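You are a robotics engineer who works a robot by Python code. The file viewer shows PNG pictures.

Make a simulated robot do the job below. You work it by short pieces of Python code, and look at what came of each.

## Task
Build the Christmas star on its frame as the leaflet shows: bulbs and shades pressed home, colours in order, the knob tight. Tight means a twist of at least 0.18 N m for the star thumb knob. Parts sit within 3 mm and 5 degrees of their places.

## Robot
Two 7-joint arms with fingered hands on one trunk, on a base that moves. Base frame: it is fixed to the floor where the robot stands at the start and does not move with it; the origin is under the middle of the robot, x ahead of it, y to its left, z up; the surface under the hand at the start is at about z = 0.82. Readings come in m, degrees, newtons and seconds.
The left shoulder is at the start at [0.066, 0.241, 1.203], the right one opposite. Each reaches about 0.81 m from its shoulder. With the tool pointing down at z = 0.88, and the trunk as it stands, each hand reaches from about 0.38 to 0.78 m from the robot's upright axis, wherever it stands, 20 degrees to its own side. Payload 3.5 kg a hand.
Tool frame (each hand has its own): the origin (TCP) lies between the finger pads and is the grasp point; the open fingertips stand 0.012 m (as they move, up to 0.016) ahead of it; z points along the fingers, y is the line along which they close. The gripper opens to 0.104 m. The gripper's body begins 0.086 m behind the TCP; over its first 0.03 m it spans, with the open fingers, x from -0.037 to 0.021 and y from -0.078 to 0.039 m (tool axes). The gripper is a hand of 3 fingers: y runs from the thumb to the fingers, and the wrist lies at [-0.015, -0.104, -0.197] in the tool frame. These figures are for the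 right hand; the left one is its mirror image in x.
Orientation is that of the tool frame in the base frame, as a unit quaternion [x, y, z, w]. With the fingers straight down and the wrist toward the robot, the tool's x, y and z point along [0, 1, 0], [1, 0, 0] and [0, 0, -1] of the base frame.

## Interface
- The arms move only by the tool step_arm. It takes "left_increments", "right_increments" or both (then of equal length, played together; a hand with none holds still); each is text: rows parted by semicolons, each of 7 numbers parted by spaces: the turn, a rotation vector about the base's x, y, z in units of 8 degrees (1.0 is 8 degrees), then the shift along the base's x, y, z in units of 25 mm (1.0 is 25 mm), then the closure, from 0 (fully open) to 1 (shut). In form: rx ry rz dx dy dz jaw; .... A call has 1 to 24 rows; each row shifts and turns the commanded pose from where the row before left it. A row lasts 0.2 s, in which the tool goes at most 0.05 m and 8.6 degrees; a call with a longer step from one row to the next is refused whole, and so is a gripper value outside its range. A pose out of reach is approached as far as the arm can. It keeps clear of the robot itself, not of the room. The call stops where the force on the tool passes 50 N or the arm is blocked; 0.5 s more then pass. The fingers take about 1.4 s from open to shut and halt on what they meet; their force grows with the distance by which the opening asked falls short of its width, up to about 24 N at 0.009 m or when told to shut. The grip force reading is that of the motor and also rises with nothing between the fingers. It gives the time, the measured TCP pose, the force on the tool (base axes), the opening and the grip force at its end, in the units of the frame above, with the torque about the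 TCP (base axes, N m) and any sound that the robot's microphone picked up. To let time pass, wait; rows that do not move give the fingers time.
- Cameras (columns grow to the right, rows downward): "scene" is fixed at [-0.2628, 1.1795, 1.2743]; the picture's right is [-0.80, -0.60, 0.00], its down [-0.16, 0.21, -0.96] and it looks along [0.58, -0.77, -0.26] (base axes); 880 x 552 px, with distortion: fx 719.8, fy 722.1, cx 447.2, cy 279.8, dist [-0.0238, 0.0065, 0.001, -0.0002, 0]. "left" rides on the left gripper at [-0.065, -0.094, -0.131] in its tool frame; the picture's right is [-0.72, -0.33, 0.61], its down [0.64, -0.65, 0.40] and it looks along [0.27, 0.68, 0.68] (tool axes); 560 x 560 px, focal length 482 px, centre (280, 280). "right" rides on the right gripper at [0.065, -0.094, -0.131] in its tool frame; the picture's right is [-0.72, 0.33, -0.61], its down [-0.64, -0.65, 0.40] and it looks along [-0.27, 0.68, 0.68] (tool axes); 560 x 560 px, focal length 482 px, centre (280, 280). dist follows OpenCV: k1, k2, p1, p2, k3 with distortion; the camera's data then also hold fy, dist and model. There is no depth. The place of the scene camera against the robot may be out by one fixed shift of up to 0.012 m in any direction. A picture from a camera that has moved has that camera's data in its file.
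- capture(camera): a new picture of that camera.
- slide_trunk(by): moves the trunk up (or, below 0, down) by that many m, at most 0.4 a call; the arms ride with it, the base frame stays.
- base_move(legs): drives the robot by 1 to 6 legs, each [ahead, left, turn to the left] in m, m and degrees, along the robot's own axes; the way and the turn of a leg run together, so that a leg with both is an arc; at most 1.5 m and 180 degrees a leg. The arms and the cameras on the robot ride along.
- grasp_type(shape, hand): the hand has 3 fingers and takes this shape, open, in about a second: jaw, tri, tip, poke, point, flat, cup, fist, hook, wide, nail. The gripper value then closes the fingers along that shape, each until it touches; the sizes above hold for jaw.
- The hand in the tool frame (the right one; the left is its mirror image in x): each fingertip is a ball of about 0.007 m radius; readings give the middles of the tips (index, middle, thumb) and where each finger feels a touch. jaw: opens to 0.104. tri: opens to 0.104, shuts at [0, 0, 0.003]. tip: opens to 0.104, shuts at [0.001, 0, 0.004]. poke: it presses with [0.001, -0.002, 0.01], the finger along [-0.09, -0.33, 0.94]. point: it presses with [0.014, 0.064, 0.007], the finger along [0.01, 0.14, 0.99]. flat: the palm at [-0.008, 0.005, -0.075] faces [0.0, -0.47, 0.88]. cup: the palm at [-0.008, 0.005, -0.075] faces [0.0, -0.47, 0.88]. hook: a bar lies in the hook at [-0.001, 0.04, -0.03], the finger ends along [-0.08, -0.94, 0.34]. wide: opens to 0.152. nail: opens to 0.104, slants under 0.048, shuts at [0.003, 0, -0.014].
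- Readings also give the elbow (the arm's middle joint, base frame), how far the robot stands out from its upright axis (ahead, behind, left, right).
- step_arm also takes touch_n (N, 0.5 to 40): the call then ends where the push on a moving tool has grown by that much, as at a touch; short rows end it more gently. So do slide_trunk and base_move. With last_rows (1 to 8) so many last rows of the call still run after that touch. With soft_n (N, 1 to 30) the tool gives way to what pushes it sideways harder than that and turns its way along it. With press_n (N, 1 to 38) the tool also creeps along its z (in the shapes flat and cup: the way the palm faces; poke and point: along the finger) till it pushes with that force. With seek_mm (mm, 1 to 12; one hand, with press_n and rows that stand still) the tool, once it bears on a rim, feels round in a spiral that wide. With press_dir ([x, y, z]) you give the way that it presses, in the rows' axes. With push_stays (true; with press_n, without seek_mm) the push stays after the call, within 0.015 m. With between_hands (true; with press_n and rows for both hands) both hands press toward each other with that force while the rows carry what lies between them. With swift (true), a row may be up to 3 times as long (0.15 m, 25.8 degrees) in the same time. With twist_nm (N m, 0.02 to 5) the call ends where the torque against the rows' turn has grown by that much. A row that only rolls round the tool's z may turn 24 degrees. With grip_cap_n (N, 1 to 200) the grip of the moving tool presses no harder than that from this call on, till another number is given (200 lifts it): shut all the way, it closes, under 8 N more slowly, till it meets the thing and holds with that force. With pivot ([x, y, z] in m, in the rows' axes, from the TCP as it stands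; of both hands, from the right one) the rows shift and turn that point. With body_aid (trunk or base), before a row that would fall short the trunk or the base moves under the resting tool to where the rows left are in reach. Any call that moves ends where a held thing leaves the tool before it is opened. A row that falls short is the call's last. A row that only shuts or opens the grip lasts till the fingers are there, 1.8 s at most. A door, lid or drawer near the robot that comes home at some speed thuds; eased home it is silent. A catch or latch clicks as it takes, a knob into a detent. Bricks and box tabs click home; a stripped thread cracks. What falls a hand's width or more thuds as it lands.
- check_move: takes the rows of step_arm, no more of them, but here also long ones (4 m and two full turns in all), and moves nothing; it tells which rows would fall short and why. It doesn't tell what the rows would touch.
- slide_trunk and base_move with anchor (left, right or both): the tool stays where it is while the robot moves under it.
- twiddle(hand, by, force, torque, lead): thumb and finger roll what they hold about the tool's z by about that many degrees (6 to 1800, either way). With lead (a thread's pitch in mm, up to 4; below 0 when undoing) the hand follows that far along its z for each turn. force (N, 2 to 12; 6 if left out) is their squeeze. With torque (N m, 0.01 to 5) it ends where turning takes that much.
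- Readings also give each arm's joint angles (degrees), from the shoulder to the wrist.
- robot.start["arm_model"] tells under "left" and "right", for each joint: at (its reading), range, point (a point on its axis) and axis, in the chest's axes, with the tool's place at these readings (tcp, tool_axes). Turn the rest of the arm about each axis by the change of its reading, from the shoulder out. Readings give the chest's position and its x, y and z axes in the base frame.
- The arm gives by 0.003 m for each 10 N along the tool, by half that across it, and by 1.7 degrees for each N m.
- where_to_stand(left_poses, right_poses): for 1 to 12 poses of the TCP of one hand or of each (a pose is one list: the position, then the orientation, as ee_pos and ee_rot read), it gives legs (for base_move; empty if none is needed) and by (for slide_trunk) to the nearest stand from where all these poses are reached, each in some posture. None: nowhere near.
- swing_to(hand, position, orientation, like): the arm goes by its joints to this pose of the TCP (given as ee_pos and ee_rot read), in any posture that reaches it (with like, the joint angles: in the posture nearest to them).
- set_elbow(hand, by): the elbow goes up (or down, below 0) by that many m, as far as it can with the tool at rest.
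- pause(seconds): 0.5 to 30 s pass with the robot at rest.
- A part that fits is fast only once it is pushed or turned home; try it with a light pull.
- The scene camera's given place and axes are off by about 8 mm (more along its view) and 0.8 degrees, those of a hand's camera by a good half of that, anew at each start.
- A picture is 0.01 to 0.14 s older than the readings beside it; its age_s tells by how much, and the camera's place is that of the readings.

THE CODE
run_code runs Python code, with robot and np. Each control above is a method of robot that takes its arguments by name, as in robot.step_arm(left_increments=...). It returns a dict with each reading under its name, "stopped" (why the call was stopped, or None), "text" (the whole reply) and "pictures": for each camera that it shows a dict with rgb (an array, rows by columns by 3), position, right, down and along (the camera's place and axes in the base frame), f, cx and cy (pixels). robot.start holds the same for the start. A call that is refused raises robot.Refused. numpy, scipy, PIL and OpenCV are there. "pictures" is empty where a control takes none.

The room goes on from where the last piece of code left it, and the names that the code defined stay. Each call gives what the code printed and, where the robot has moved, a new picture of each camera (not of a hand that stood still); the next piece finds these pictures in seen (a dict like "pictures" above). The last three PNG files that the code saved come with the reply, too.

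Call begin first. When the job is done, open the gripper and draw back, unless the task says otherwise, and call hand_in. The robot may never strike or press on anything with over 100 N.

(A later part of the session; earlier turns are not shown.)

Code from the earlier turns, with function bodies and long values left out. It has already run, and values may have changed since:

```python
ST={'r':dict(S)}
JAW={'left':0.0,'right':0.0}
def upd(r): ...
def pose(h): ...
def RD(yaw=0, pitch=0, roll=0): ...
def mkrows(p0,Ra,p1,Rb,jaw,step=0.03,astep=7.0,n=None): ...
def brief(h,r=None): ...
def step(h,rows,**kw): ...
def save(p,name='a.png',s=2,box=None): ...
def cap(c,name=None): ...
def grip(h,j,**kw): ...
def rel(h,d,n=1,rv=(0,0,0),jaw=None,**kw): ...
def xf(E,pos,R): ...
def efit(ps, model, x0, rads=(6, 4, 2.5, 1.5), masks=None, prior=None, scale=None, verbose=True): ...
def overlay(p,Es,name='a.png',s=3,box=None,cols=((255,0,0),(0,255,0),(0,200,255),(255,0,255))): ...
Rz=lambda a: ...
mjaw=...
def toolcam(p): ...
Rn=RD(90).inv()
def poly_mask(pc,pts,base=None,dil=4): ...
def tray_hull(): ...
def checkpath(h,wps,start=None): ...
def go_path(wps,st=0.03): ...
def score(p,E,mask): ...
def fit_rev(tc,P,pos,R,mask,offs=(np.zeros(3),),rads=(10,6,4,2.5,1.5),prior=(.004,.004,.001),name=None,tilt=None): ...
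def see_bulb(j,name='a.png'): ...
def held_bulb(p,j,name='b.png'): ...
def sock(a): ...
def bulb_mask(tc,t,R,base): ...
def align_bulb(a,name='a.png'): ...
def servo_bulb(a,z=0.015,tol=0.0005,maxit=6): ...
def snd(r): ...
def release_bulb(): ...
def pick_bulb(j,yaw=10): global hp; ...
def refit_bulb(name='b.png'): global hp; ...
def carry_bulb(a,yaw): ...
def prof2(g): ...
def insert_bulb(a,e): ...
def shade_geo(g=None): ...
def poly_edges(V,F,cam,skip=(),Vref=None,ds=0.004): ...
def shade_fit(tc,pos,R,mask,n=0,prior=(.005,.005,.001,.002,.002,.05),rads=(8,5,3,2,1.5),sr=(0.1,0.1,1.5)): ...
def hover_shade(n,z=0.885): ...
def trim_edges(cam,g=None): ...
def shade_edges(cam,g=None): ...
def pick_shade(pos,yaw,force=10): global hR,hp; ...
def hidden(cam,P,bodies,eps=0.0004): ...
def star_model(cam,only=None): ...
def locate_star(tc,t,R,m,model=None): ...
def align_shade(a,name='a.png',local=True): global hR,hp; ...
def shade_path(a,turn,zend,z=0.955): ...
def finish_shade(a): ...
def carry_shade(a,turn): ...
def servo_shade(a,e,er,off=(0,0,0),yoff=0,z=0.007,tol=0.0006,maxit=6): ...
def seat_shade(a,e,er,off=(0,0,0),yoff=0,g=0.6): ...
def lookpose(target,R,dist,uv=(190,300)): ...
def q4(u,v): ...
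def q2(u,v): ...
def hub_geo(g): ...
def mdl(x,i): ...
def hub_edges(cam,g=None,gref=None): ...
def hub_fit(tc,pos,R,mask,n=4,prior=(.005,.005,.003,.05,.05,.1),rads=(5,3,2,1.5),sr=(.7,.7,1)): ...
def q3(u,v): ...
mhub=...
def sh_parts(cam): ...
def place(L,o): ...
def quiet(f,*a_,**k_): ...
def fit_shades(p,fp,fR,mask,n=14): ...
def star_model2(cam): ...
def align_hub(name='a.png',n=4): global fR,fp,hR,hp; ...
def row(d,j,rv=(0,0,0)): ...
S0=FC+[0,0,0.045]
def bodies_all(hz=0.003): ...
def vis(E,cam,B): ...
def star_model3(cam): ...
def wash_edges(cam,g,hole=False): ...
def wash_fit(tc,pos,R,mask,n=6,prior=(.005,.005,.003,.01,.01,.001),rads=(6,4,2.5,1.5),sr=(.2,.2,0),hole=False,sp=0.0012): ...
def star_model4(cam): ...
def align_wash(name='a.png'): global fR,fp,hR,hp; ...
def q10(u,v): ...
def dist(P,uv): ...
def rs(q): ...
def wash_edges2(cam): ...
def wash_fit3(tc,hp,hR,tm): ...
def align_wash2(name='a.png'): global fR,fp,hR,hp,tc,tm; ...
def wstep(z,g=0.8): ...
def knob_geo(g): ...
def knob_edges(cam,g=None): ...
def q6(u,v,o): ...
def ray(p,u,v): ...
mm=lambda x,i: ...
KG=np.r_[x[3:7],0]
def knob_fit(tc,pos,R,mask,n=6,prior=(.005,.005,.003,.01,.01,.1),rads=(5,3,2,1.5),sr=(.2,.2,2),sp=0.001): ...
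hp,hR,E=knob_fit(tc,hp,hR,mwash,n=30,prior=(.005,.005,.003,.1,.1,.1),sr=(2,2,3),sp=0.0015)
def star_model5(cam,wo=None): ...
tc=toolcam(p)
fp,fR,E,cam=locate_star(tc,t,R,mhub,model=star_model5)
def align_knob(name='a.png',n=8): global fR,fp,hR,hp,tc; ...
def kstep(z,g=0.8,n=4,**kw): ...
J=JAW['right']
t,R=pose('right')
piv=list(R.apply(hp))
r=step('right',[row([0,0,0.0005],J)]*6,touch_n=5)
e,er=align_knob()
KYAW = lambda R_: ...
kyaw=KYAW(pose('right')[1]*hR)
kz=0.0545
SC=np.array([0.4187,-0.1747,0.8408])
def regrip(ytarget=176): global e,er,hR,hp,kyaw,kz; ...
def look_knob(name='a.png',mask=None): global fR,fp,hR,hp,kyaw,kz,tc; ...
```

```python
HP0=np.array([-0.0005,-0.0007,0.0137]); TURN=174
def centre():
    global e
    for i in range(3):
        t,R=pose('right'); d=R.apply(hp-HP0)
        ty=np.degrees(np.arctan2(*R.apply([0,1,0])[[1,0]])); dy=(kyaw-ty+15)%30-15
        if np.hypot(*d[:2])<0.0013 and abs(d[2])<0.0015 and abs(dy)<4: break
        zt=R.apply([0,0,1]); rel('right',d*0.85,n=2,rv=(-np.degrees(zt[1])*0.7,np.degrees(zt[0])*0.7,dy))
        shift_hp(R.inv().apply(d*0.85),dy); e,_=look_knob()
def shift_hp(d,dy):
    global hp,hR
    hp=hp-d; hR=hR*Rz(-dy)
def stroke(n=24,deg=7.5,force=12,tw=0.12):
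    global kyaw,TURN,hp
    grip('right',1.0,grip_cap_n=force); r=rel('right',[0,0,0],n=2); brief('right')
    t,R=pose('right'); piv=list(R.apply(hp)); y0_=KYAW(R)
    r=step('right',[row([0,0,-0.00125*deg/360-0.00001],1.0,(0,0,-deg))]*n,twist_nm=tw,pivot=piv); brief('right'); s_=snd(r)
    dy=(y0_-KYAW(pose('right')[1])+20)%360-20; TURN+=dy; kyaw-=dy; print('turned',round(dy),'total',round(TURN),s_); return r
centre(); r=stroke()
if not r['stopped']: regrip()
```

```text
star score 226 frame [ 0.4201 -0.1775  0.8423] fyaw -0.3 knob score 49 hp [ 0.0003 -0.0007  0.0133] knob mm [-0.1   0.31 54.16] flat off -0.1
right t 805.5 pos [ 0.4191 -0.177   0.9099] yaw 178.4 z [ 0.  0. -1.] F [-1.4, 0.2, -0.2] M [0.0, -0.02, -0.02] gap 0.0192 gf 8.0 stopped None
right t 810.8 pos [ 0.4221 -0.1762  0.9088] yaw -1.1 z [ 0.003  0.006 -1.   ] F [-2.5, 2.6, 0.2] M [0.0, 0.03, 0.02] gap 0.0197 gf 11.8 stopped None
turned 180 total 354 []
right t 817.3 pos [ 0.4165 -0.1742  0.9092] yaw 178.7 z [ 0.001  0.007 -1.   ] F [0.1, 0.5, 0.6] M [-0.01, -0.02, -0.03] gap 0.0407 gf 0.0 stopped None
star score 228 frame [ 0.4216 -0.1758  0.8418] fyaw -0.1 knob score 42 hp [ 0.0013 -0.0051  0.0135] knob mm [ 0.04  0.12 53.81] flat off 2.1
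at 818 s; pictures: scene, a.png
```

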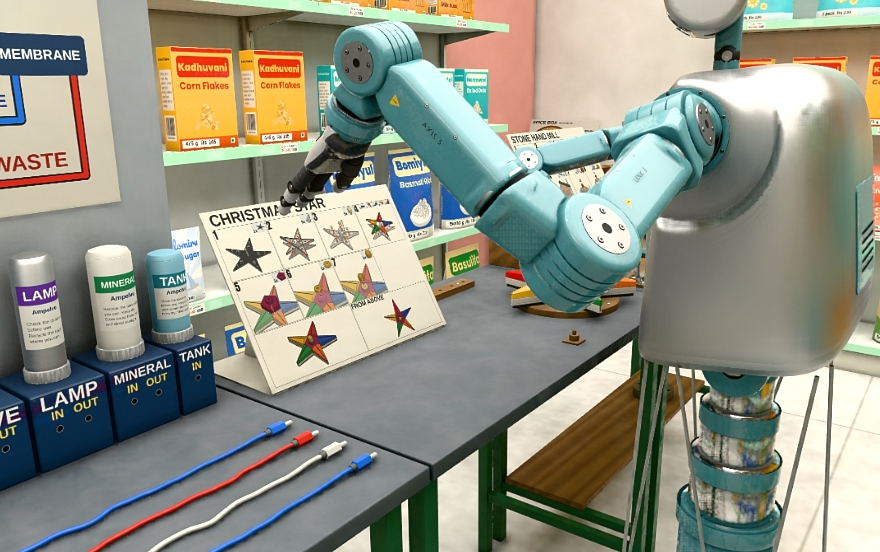

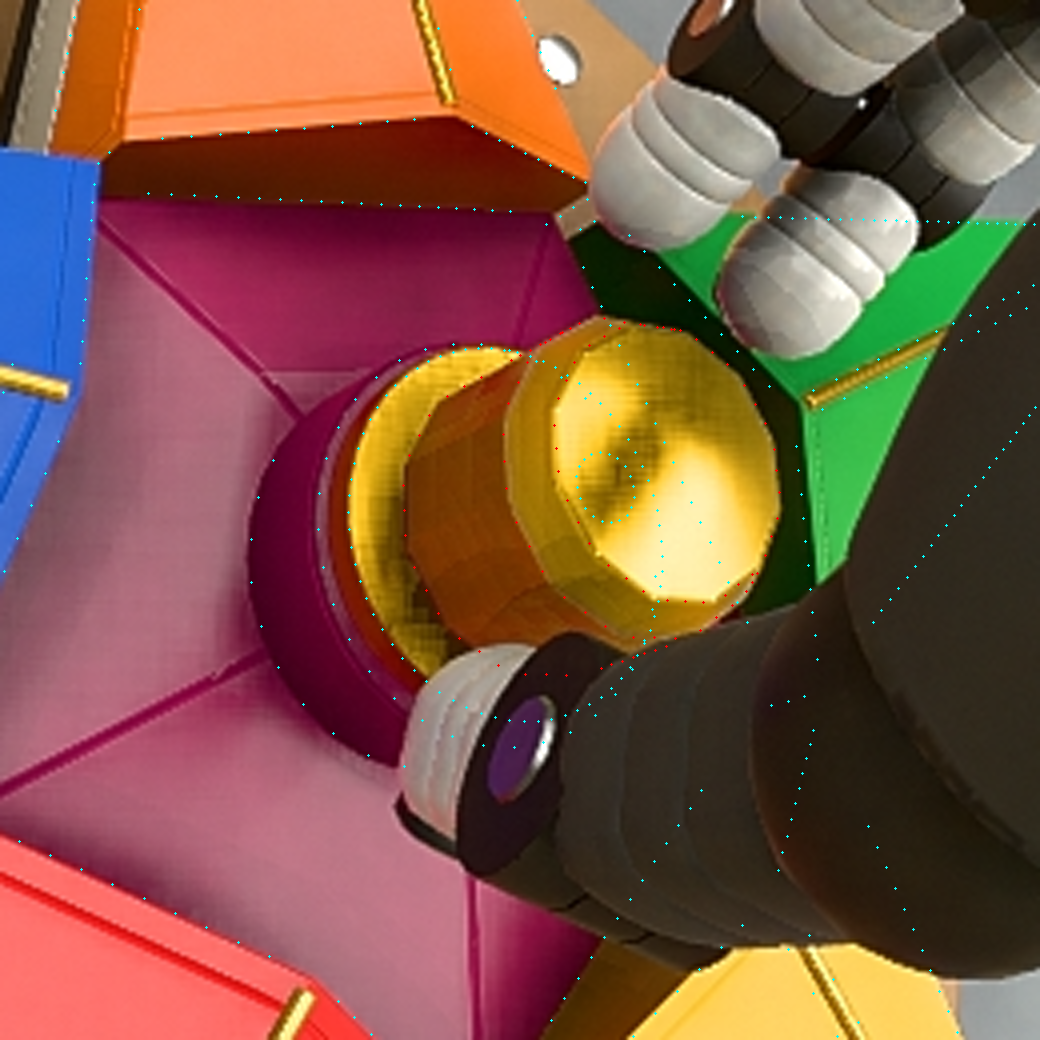

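```python
SC=np.array([0.4205,-0.176,0.8412])
for k in range(3):
    centre(); r=stroke()
    if r['stopped']: break
    regrip()
```

```text
star score 226 frame [ 0.4207 -0.175   0.8407] fyaw 0.0 knob score 41 hp [-0.0013  0.0001  0.0139] knob mm [ 0.73  0.06 54.22] flat off 4.9
star score 238 frame [ 0.4209 -0.1768  0.8415] fyaw -0.3 knob score 46 hp [ 0.0006 -0.0018  0.0136] knob mm [ 0.06  0.19 53.65] flat off -6.2
star score 209 frame [ 0.4196 -0.1766  0.8396] fyaw -0.1 knob score 45 hp [-0.0011 -0.0002  0.0137] knob mm [ 0.59  0.05 54.39] flat off 0.2
right t 824.3 pos [ 0.4198 -0.1775  0.908 ] yaw 179.8 z [ 0.004  0.004 -1.   ] F [0.8, 0.7, -0.5] M [0.03, 0.05, 0.02] gap 0.021 gf 8.8 stopped None
right t 829.5 pos [ 0.4217 -0.1741  0.9101] yaw -0.2 z [-0.001  0.004 -1.   ] F [0.8, -1.1, 0.2] M [0.06, -0.01, 0.02] gap 0.0195 gf 8.3 stopped None
turned 180 total 533 []
right t 836.9 pos [ 0.4217 -0.1771  0.9096] yaw 180.0 z [ 0.001  0.004 -1.   ] F [0.1, 0.5, -0.3] M [-0.01, 0.03, -0.03] gap 0.0396 gf 0.0 stopped None
star score 224 frame [ 0.4204 -0.1758  0.8411] fyaw -0.5 knob score 43 hp [-0.0012  0.0003  0.0142] knob mm [ 0.8   0.   54.02] flat off 2.8
right t 839.5 pos [ 0.4225 -0.1773  0.9081] yaw 180.0 z [ 0.001  0.004 -1.   ] F [0.0, -0.4, -0.4] M [0.02, 0.01, 0.02] gap 0.0194 gf 8.5 stopped None
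right t 844.7 pos [ 0.4201 -0.1747  0.9088] yaw -0.0 z [ 0.003  0.003 -1.   ] F [-4.0, -1.1, -0.3] M [-0.01, 0.05, 0.04] gap 0.0185 gf 11.8 stopped None
turned 180 total 713 []
right t 851.2 pos [ 0.4184 -0.1755  0.91  ] yaw -177.2 z [ 0.004  0.004 -1.   ] F [0.1, -0.1, -0.2] M [-0.03, 0.01, 0.03] gap 0.0412 gf 0.0 stopped None
star score 222 frame [ 0.4208 -0.1747  0.8418] fyaw -0.2 knob score 42 hp [-0.0008 -0.0026  0.0153] knob mm [ 0.14  0.04 52.81] flat off 1.6
star score 228 frame [ 0.4209 -0.175   0.8413] fyaw -0.0 knob score 41 hp [-0.0005 -0.0014  0.0148] knob mm [ 0.65  0.22 53.12] flat off -0.2
right t 855.1 pos [ 0.4202 -0.1756  0.9091] yaw -175.5 z [ 0.    -0.003 -1.   ] F [-0.7, -0.3, -1.0] M [0.0, 0.0, 0.01] gap 0.021 gf 9.5 stopped None
right t 860.4 pos [ 0.4231 -0.1748  0.909 ] yaw 4.1 z [ 0.006  0.003 -1.   ] F [-4.6, 1.6, 0.3] M [0.02, -0.02, 0.03] gap 0.0188 gf 12.1 stopped None
turned 180 total 894 []
right t 867.9 pos [ 0.4211 -0.1768  0.9083] yaw -175.5 z [-0.     0.003 -1.   ] F [0.3, -0.4, 0.2] M [0.0, 0.02, -0.01] gap 0.041 gf 0.1 stopped None
star score 213 frame [ 0.4212 -0.1751  0.8409] fyaw 0.0 knob score 43 hp [-0.0014 -0.0006  0.0148] knob mm [ 0.43  0.19 52.49] flat off 1.3
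at 868 s; pictures: scene, right, a.png
```

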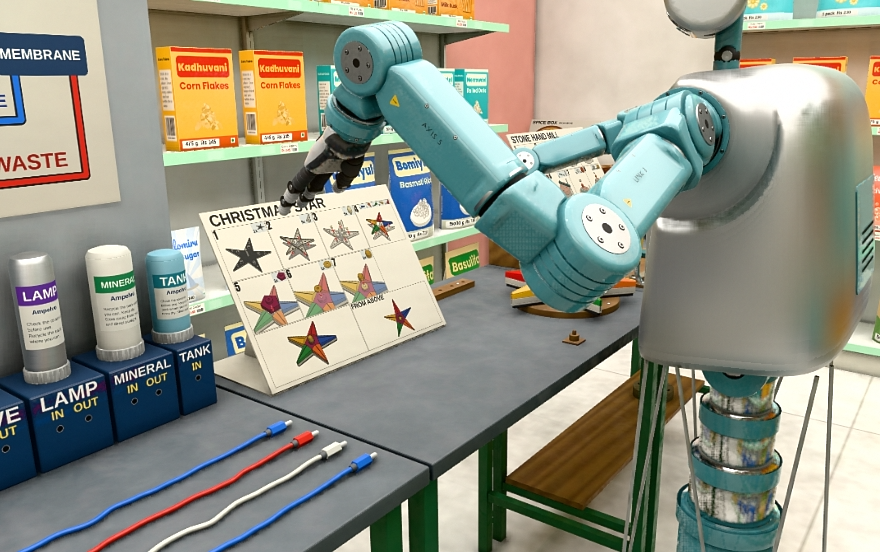

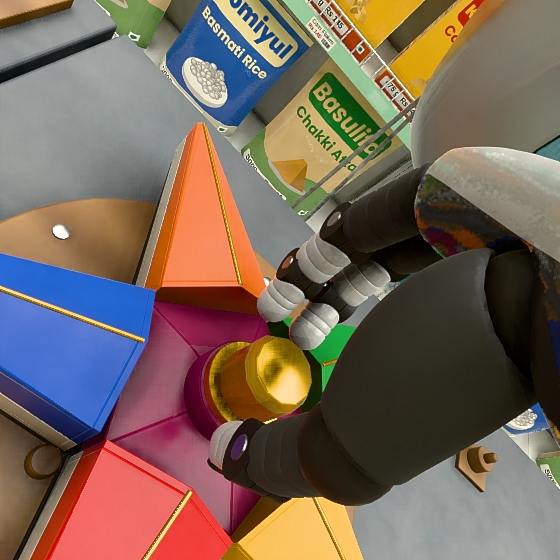

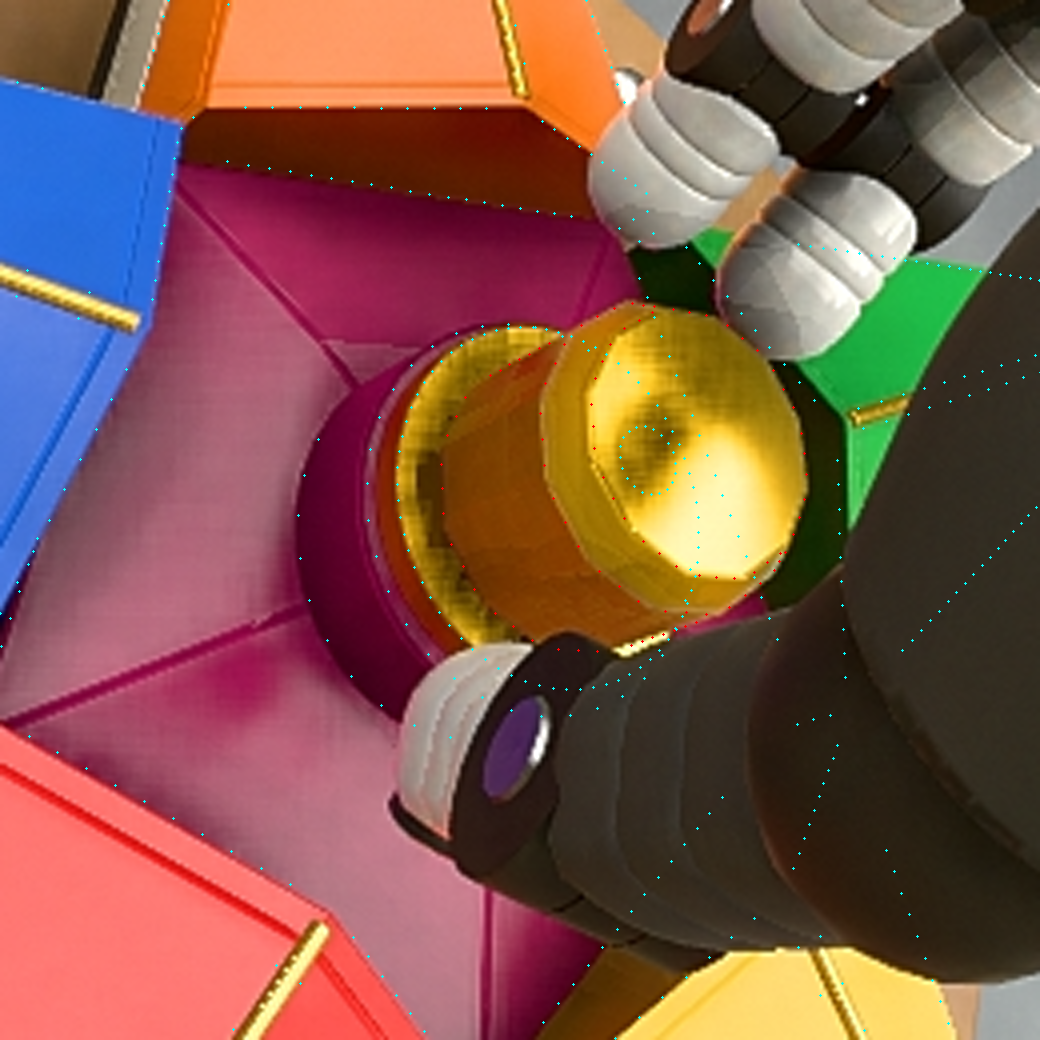

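```python
def stroke(n=24,deg=7.5,force=12,tw=0.12,dx=-0.001):
    global kyaw,TURN,hp
    grip('right',1.0,grip_cap_n=force); r=rel('right',[0,0,0],n=2); brief('right')
    t,R=pose('right'); piv=list(R.apply(hp)); y0_=KYAW(R)
    r=step('right',[row([dx*deg/180,0,-0.00125*deg/360-0.00001],1.0,(0,0,-deg))]*n,twist_nm=tw,pivot=piv); brief('right'); s_=snd(r)
    dy=(y0_-KYAW(pose('right')[1])+20)%360-20; TURN+=dy; kyaw-=dy; print('turned',round(dy),'total',round(TURN),s_); return r
for k in range(3):
    centre(); r=stroke()
    if r['stopped']: break
    regrip(170)
```

```text
right t 870.2 pos [ 0.421  -0.1767  0.9078] yaw -175.7 z [-0.002  0.004 -1.   ] F [-1.0, -0.1, 0.2] M [-0.02, 0.02, 0.01] gap 0.0214 gf 8.5 stopped None
right t 875.4 pos [ 0.4206 -0.1756  0.9078] yaw 4.3 z [ 0.002 -0.004 -1.   ] F [-1.1, 1.3, -0.2] M [0.0, 0.01, 0.05] gap 0.0213 gf 7.8 stopped None
turned 180 total 1074 []
right t 882.2 pos [ 0.4209 -0.1751  0.9074] yaw 155.5 z [ 0.001 -0.002 -1.   ] F [0.1, -0.9, 0.2] M [0.0, 0.02, 0.0] gap 0.0425 gf 0.1 stopped None
star score 273 frame [ 0.4195 -0.1755  0.84  ] fyaw -0.1 knob score 45 hp [0.0008 0.0006 0.0151] knob mm [ 0.4  -0.05 51.93] flat off 2.0
star score 288 frame [ 0.4204 -0.1759  0.8404] fyaw -0.0 knob score 40 hp [-0.001  -0.0007  0.015 ] knob mm [-0.12  0.45 51.05] flat off 2.1
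right t 886.0 pos [ 0.4189 -0.176   0.9067] yaw 157.4 z [ 0.003 -0.001 -1.   ] F [-0.6, -0.4, 0.0] M [0.02, 0.07, 0.0] gap 0.02 gf 8.5 stopped None
right t 891.2 pos [ 0.4228 -0.174   0.9052] yaw -22.6 z [-0.004 -0.005 -1.   ] F [-0.7, 0.0, -0.4] M [-0.01, -0.05, 0.01] gap 0.0193 gf 9.4 stopped None
turned 180 total 1254 []
right t 897.8 pos [ 0.4212 -0.1757  0.9066] yaw 159.6 z [ 0.001 -0.002 -1.   ] F [0.6, 0.9, 0.9] M [0.02, 0.02, 0.0] gap 0.0407 gf 0.0 stopped None
star score 212 frame [ 0.4197 -0.1743  0.8382] fyaw -0.1 knob score 40 hp [-0.0012  0.0008  0.0165] knob mm [ 0.59 -0.03 51.88] flat off 0.2
star score 254 frame [ 0.4205 -0.1748  0.8403] fyaw -0.7 knob score 38 hp [-0.001  -0.0017  0.013 ] knob mm [ 0.33  0.03 51.24] flat off 0.7
right t 901.4 pos [ 0.4188 -0.1754  0.9042] yaw 159.9 z [ 0.  0. -1.] F [-0.5, 0.5, 0.0] M [0.0, 0.0, 0.01] gap 0.0199 gf 8.9 stopped None
right t 907.3 pos [ 0.4213 -0.1752  0.9043] yaw -19.1 z [ 0.     0.003 -1.   ] F [-0.9, 1.4, -0.8] M [0.0, 0.0, 0.12] gap 0.0185 gf 11.8 stopped stopped in row 24 (right hand): the torque grew by the amount asked; the commanded pose is now the measured one
turned 179 total 1433 []
at 907 s; pictures: scene, right, a.png
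```

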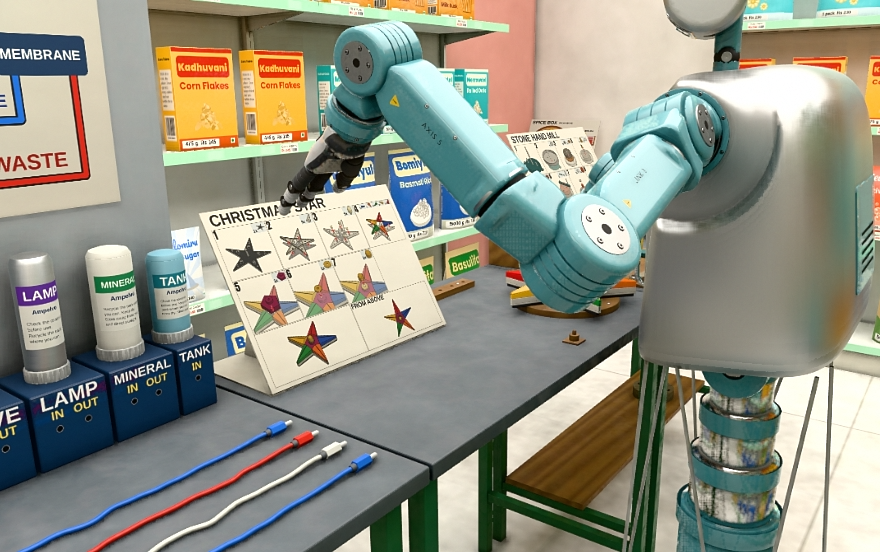

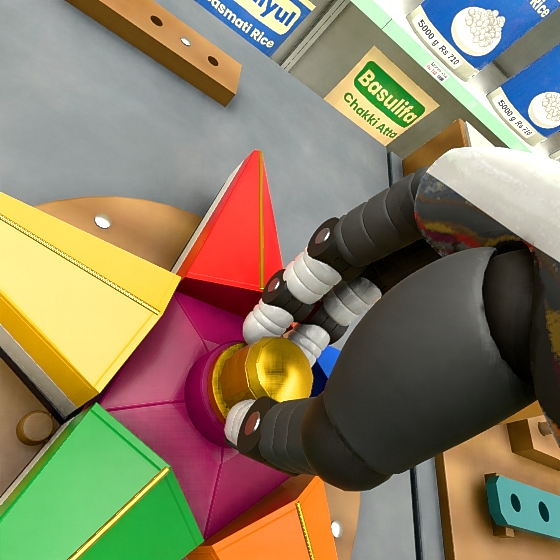

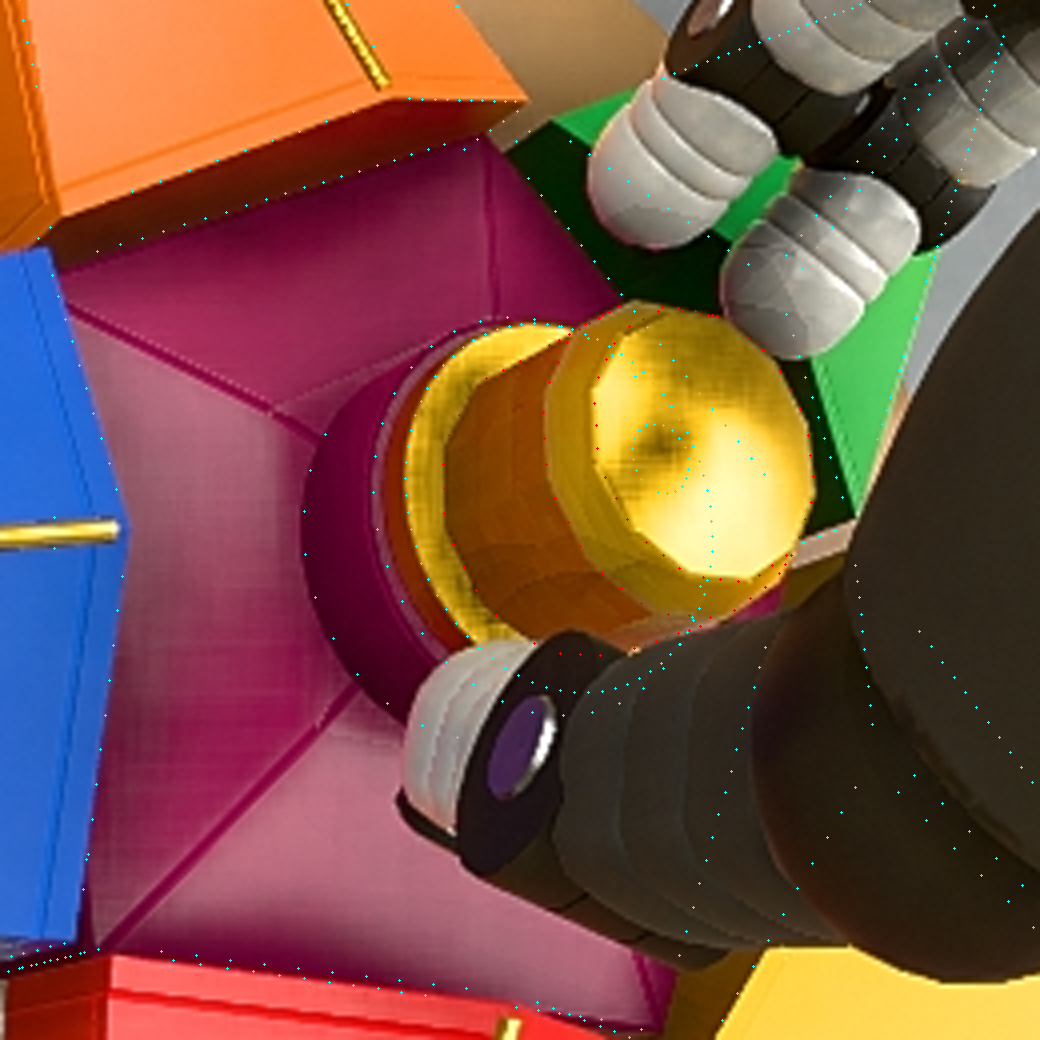

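```python
print(ST['r']['right_touch'],ST['r']['right_fingertips'])
kz=0.0507; kyaw+=8
regrip(130); centre()
```

```text
[[0.006, 0.0103, 0.0042], [-0.0071, 0.0106, 0.0038], [-0.0001, -0.0156, 0.0029]] [[0.0092, 0.013, 0.0036], [-0.0086, 0.0138, 0.0034], [-0.0007, -0.0196, 0.0028]]
right t 913.9 pos [ 0.4214 -0.1758  0.9037] yaw 139.5 z [ 0.003  0.008 -1.   ] F [0.3, -0.1, 0.0] M [-0.01, 0.01, 0.0] gap 0.0411 gf 0.1 stopped None
star score 211 frame [ 0.421  -0.1761  0.8398] fyaw -0.8 knob score 47 hp [ 0.0004 -0.0002  0.013 ] knob mm [ 0.33 -0.12 50.95] flat off 1.8
at 914 s; pictures: scene, right, a.png
```

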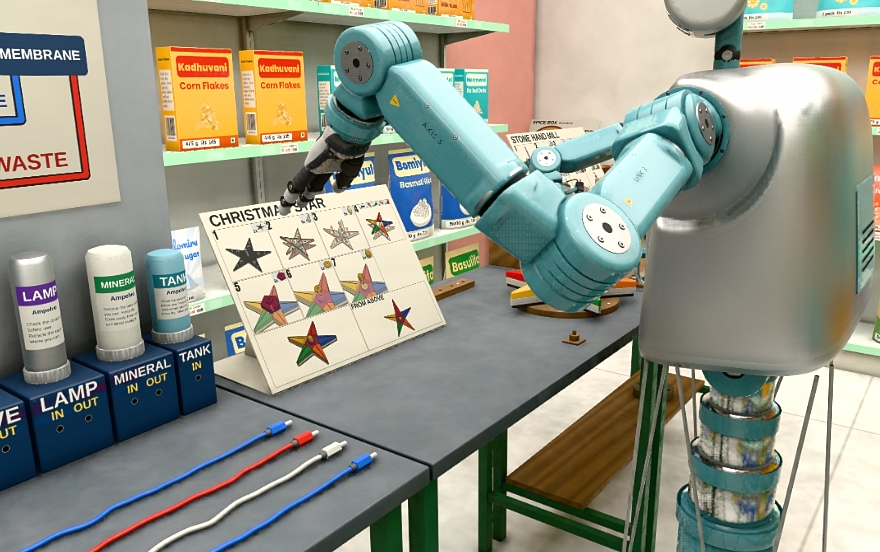

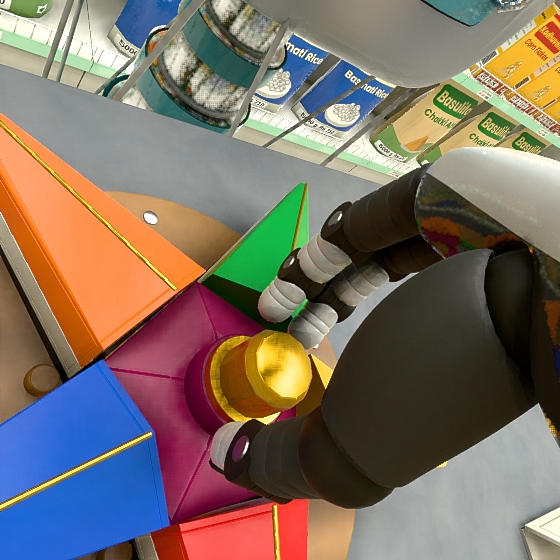

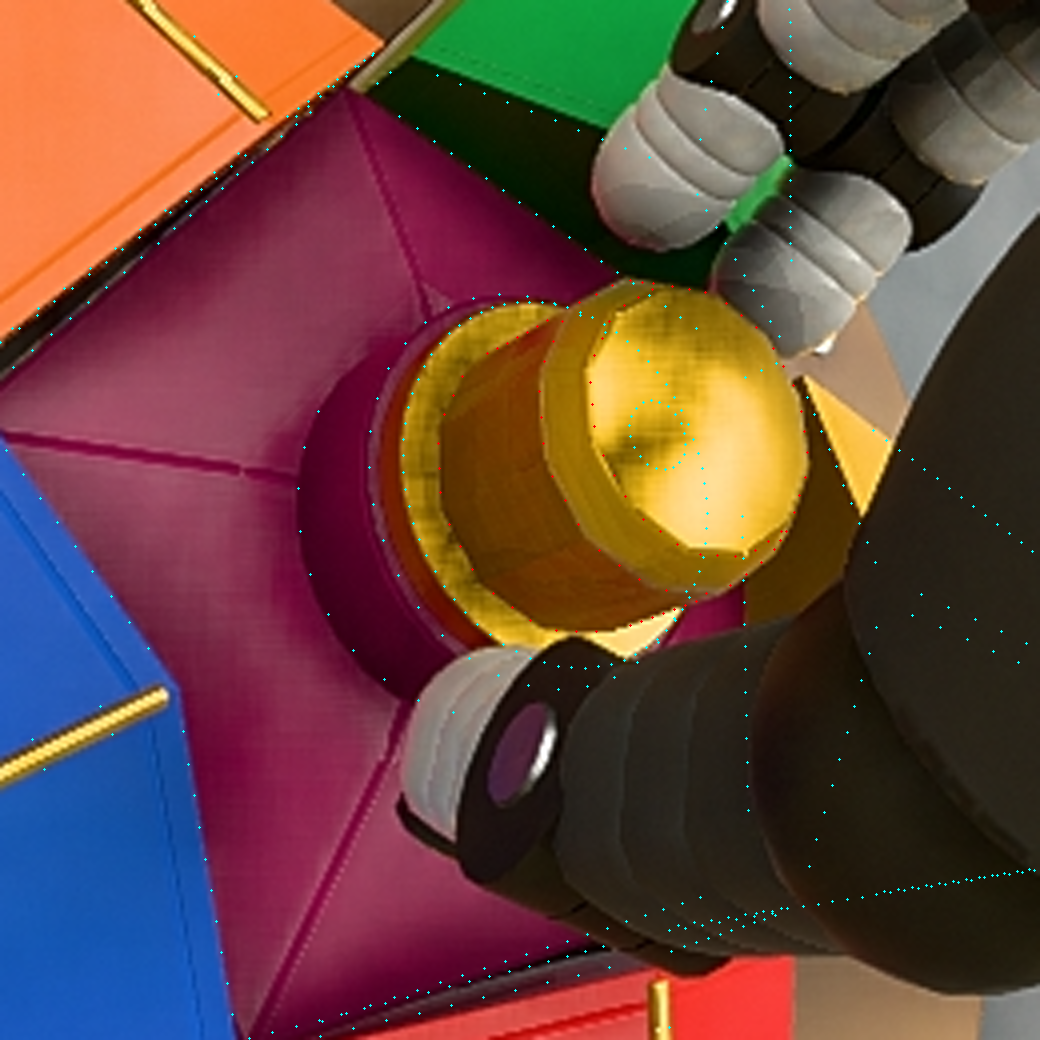

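```python
def torque(n=5):
    M=[];F=[]
    for i in range(n):
        r=upd(robot.pause(seconds=0.5)); M.append(r['right_moment']); F.append(r['right_mean force'])
    return np.mean(M,0),np.mean(F,0)
M0,F0=torque(5); print('zero',M0,F0)
grip('right',1.0,grip_cap_n=22); r=rel('right',[0,0,0],n=4); brief('right'); print(r['right_touch'])
t,R=pose('right'); piv=list(R.apply(hp)); LOG=[]
for k in range(8):
    r=step('right',[row([0,0,0],1.0,(0,0,-1.5))]*4,twist_nm=0.12,pivot=piv); s_=snd(r)
    M,F=torque(4); r2=ST['r']; yw=np.degrees(np.arctan2(*pose('right')[1].apply([0,1,0])[[1,0]]))
    print('yaw %.1f'%yw,'M',M.round(3),'F',F.round(1),'gf',r2['right_grasp_force'],'gap',r2['right_finger_gap'],bool(r['stopped']),s_); LOG.append((yw,M[2]))
    if M[2]>0.235 or s_ or np.linalg.norm(F)>10: break
print(ST['r']['right_touch'],ST['r']['right_fingertips']); save(cap('right'),'a.png',4,(110,260,370,520))
```

```text
zero [ 0.008 -0.012 -0.01 ] [ 0.136 -0.092  0.028]
right t 919.2 pos [ 0.4215 -0.1756  0.9035] yaw 139.4 z [ 0.003  0.008 -1.   ] F [0.8, 0.9, 0.0] M [0.02, -0.02, 0.0] gap 0.0207 gf 15.1 stopped None
[[0.0074, 0.0121, 0.0045], [-0.0061, 0.0114, 0.004], [0.0004, -0.0133, 0.0028]]
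yaw 133.4 M [ 0.023 -0.01   0.105] F [ 1.5  0.5 -0. ] gf 22.3 gap 0.0193 False []
yaw 127.7 M [0.005 0.005 0.17 ] F [3.2 1.4 0.2] gf 22.1 gap 0.0194 False []
yaw 121.9 M [0.028 0.01  0.175] F [ 0.5  0.3 -0.1] gf 22.4 gap 0.0187 False []
yaw 115.8 M [0.008 0.012 0.208] F [ 0.2  0.1 -0.2] gf 21.8 gap 0.0187 False []
yaw 109.5 M [0.012 0.015 0.22 ] F [ 1.8 -2.1 -2. ] gf 22.3 gap 0.0191 False []
yaw 103.7 M [ 0.015 -0.002  0.258] F [ 2.4  1.2 -1.2] gf 22.0 gap 0.0188 False []
[[0.006, 0.0134, 0.0046], [-0.0066, 0.0123, 0.0043], [0.0011, -0.0132, 0.0021]] [[0.0089, 0.0159, 0.0045], [-0.0087, 0.0161, 0.0042], [-0.0005, -0.0175, 0.0013]]
at 939 s; pictures: scene, right, a.png
```

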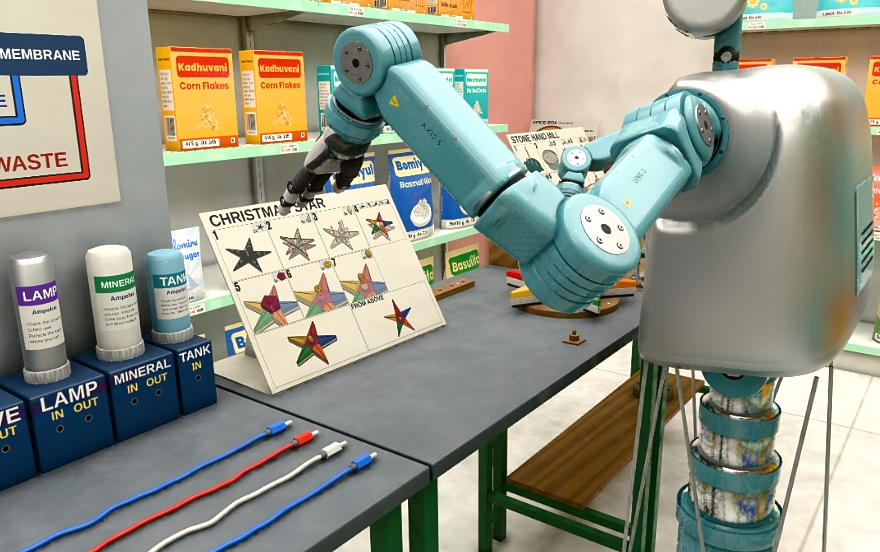

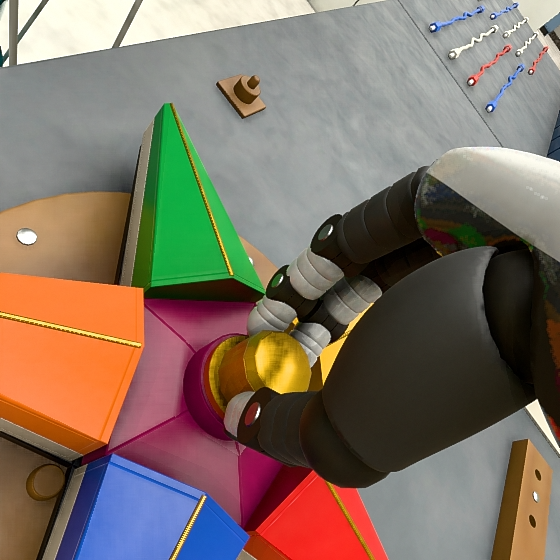

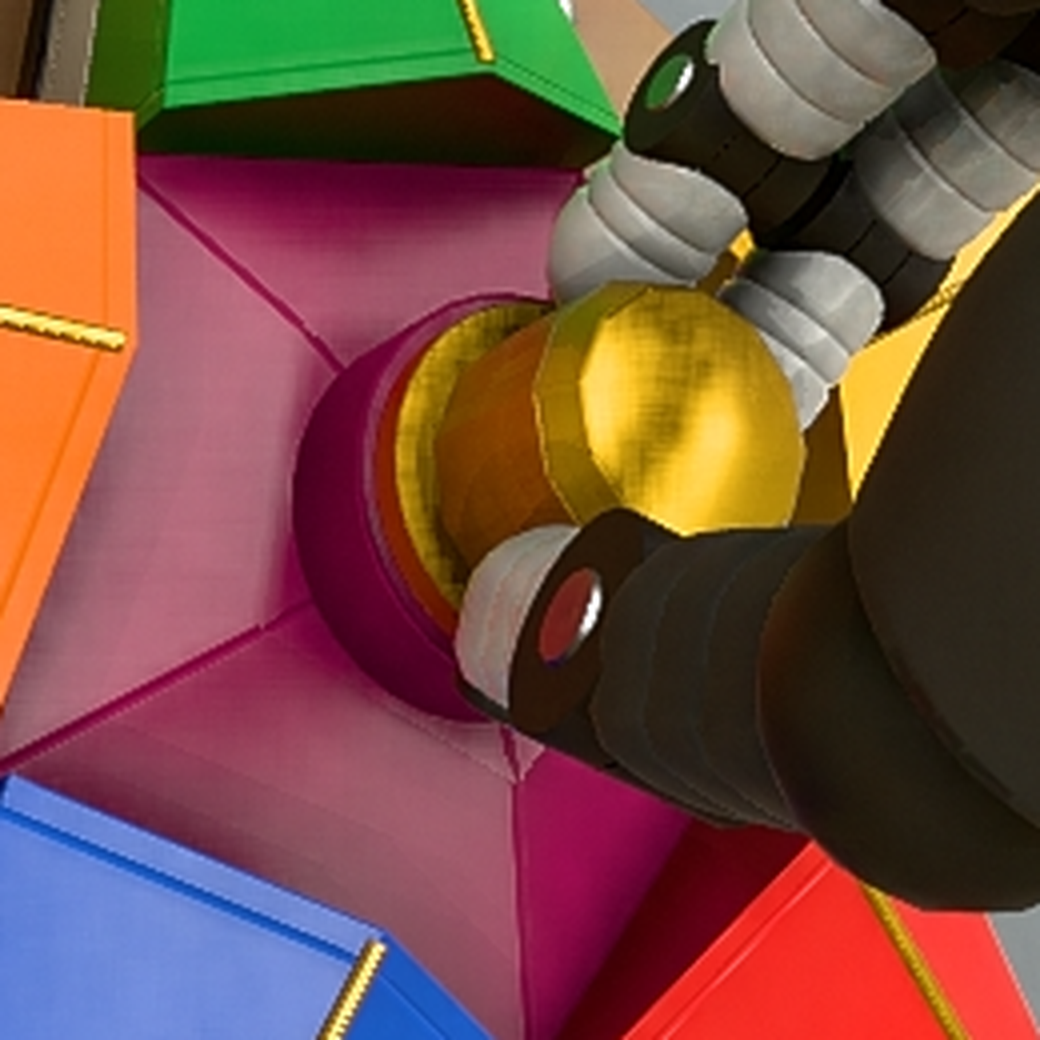

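```python
r=step('right',[row([0,0,0],1.0,(0,0,-1.0))]*4,twist_nm=0.08,pivot=piv); print(snd(r),r['stopped'])
M,F=torque(8); print('M',M.round(3),'F',F.round(1))
r=step('right',[row([0,0,0],1.0,(0,0,1.0))]*3,pivot=piv); M,F=torque(2); print('eased',M.round(3),snd(r))
r=grip('right',0.58); print(snd(r)); r=rel('right',[0,0,0.05],n=6); brief('right'); print(snd(r))
go_path([([0.41,-0.2,0.98],RD(80))])
upd(robot.grasp_type(shape='flat',hand='right')); JAW['right']=0
W=[lookpose(S0,RD(70,10),0.25,(170,300)),lookpose(S0,RD(140,10),0.25,(170,300)),([0.39,-0.22,1.02],RD(45,-20))]
for i,w in enumerate(W):
    c=checkpath('right',[w]); print(w[0],c)
    if 'every row' in c:
        go_path([w]); upd(robot.pause(seconds=0.5)); p=cap('right','z%d'%i); save(p,'abc'[i]+'.png',2)
```

```text
[] None
M [ 0.029 -0.006  0.238] F [ 2.9  1.7 -1.1]
eased [0.02 0.   0.18] []
[]
right t 949.0 pos [ 0.4185 -0.1731  0.9548] yaw 102.3 z [ 0.004  0.    -1.   ] F [-0.5, 0.7, 0.0] M [0.03, 0.0, 0.01] gap 0.0438 gf 0.1 stopped None
[]
right t 950.3 pos [ 0.4107 -0.2011  0.9814] yaw 80.1 z [-0.004  0.002 -1.   ] F [-0.2, -0.7, 0.0] M [0.03, 0.0, -0.02] gap 0.0438 gf 0.1 stopped None
[113.3, 66.4, -113.8, 117.2, 115.9, -48.7, -42.0] [0.2082, -0.4958, 1.2311]
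[ 0.4278 -0.2434  0.952 ] [24] every row is in reach
right t 952.4 pos [ 0.4272 -0.243   0.9526] yaw 70.0 z [ 0.059  0.16  -0.985] F [-0.5, -0.6, 0.5] M [0.04, 0.01, -0.02] gap 0.0 gf 0.1 stopped None
[104.3, 76.4, -112.3, 113.3, 123.4, -39.6, -55.0] [0.1614, -0.5162, 1.201]
[ 0.4863 -0.1904  0.952 ] [24] every row is in reach
right t 955.5 pos [ 0.4886 -0.1921  0.9497] yaw 140.0 z [-0.132  0.119 -0.984] F [0.9, -0.4, -0.2] M [-0.02, 0.01, -0.01] gap 0.0 gf 0.1 stopped None
[94.4, 29.1, -102.1, 53.2, 138.2, -99.7, -117.4] [0.3408, -0.3532, 1.1842]
[0.39, -0.22, 1.02] [24] every row is in reach
right t 959.5 pos [ 0.3897 -0.2186  1.0223] yaw 44.8 z [-0.245 -0.239 -0.94 ] F [0.0, 0.6, -0.6] M [-0.01, -0.02, 0.02] gap 0.0 gf 0.0 stopped None
[131.2, 58.9, -122.3, 125.8, 97.4, -62.2, 17.7] [0.219, -0.4738, 1.2908]
at 960 s; pictures: scene, right, a.png, b.png, c.png
```

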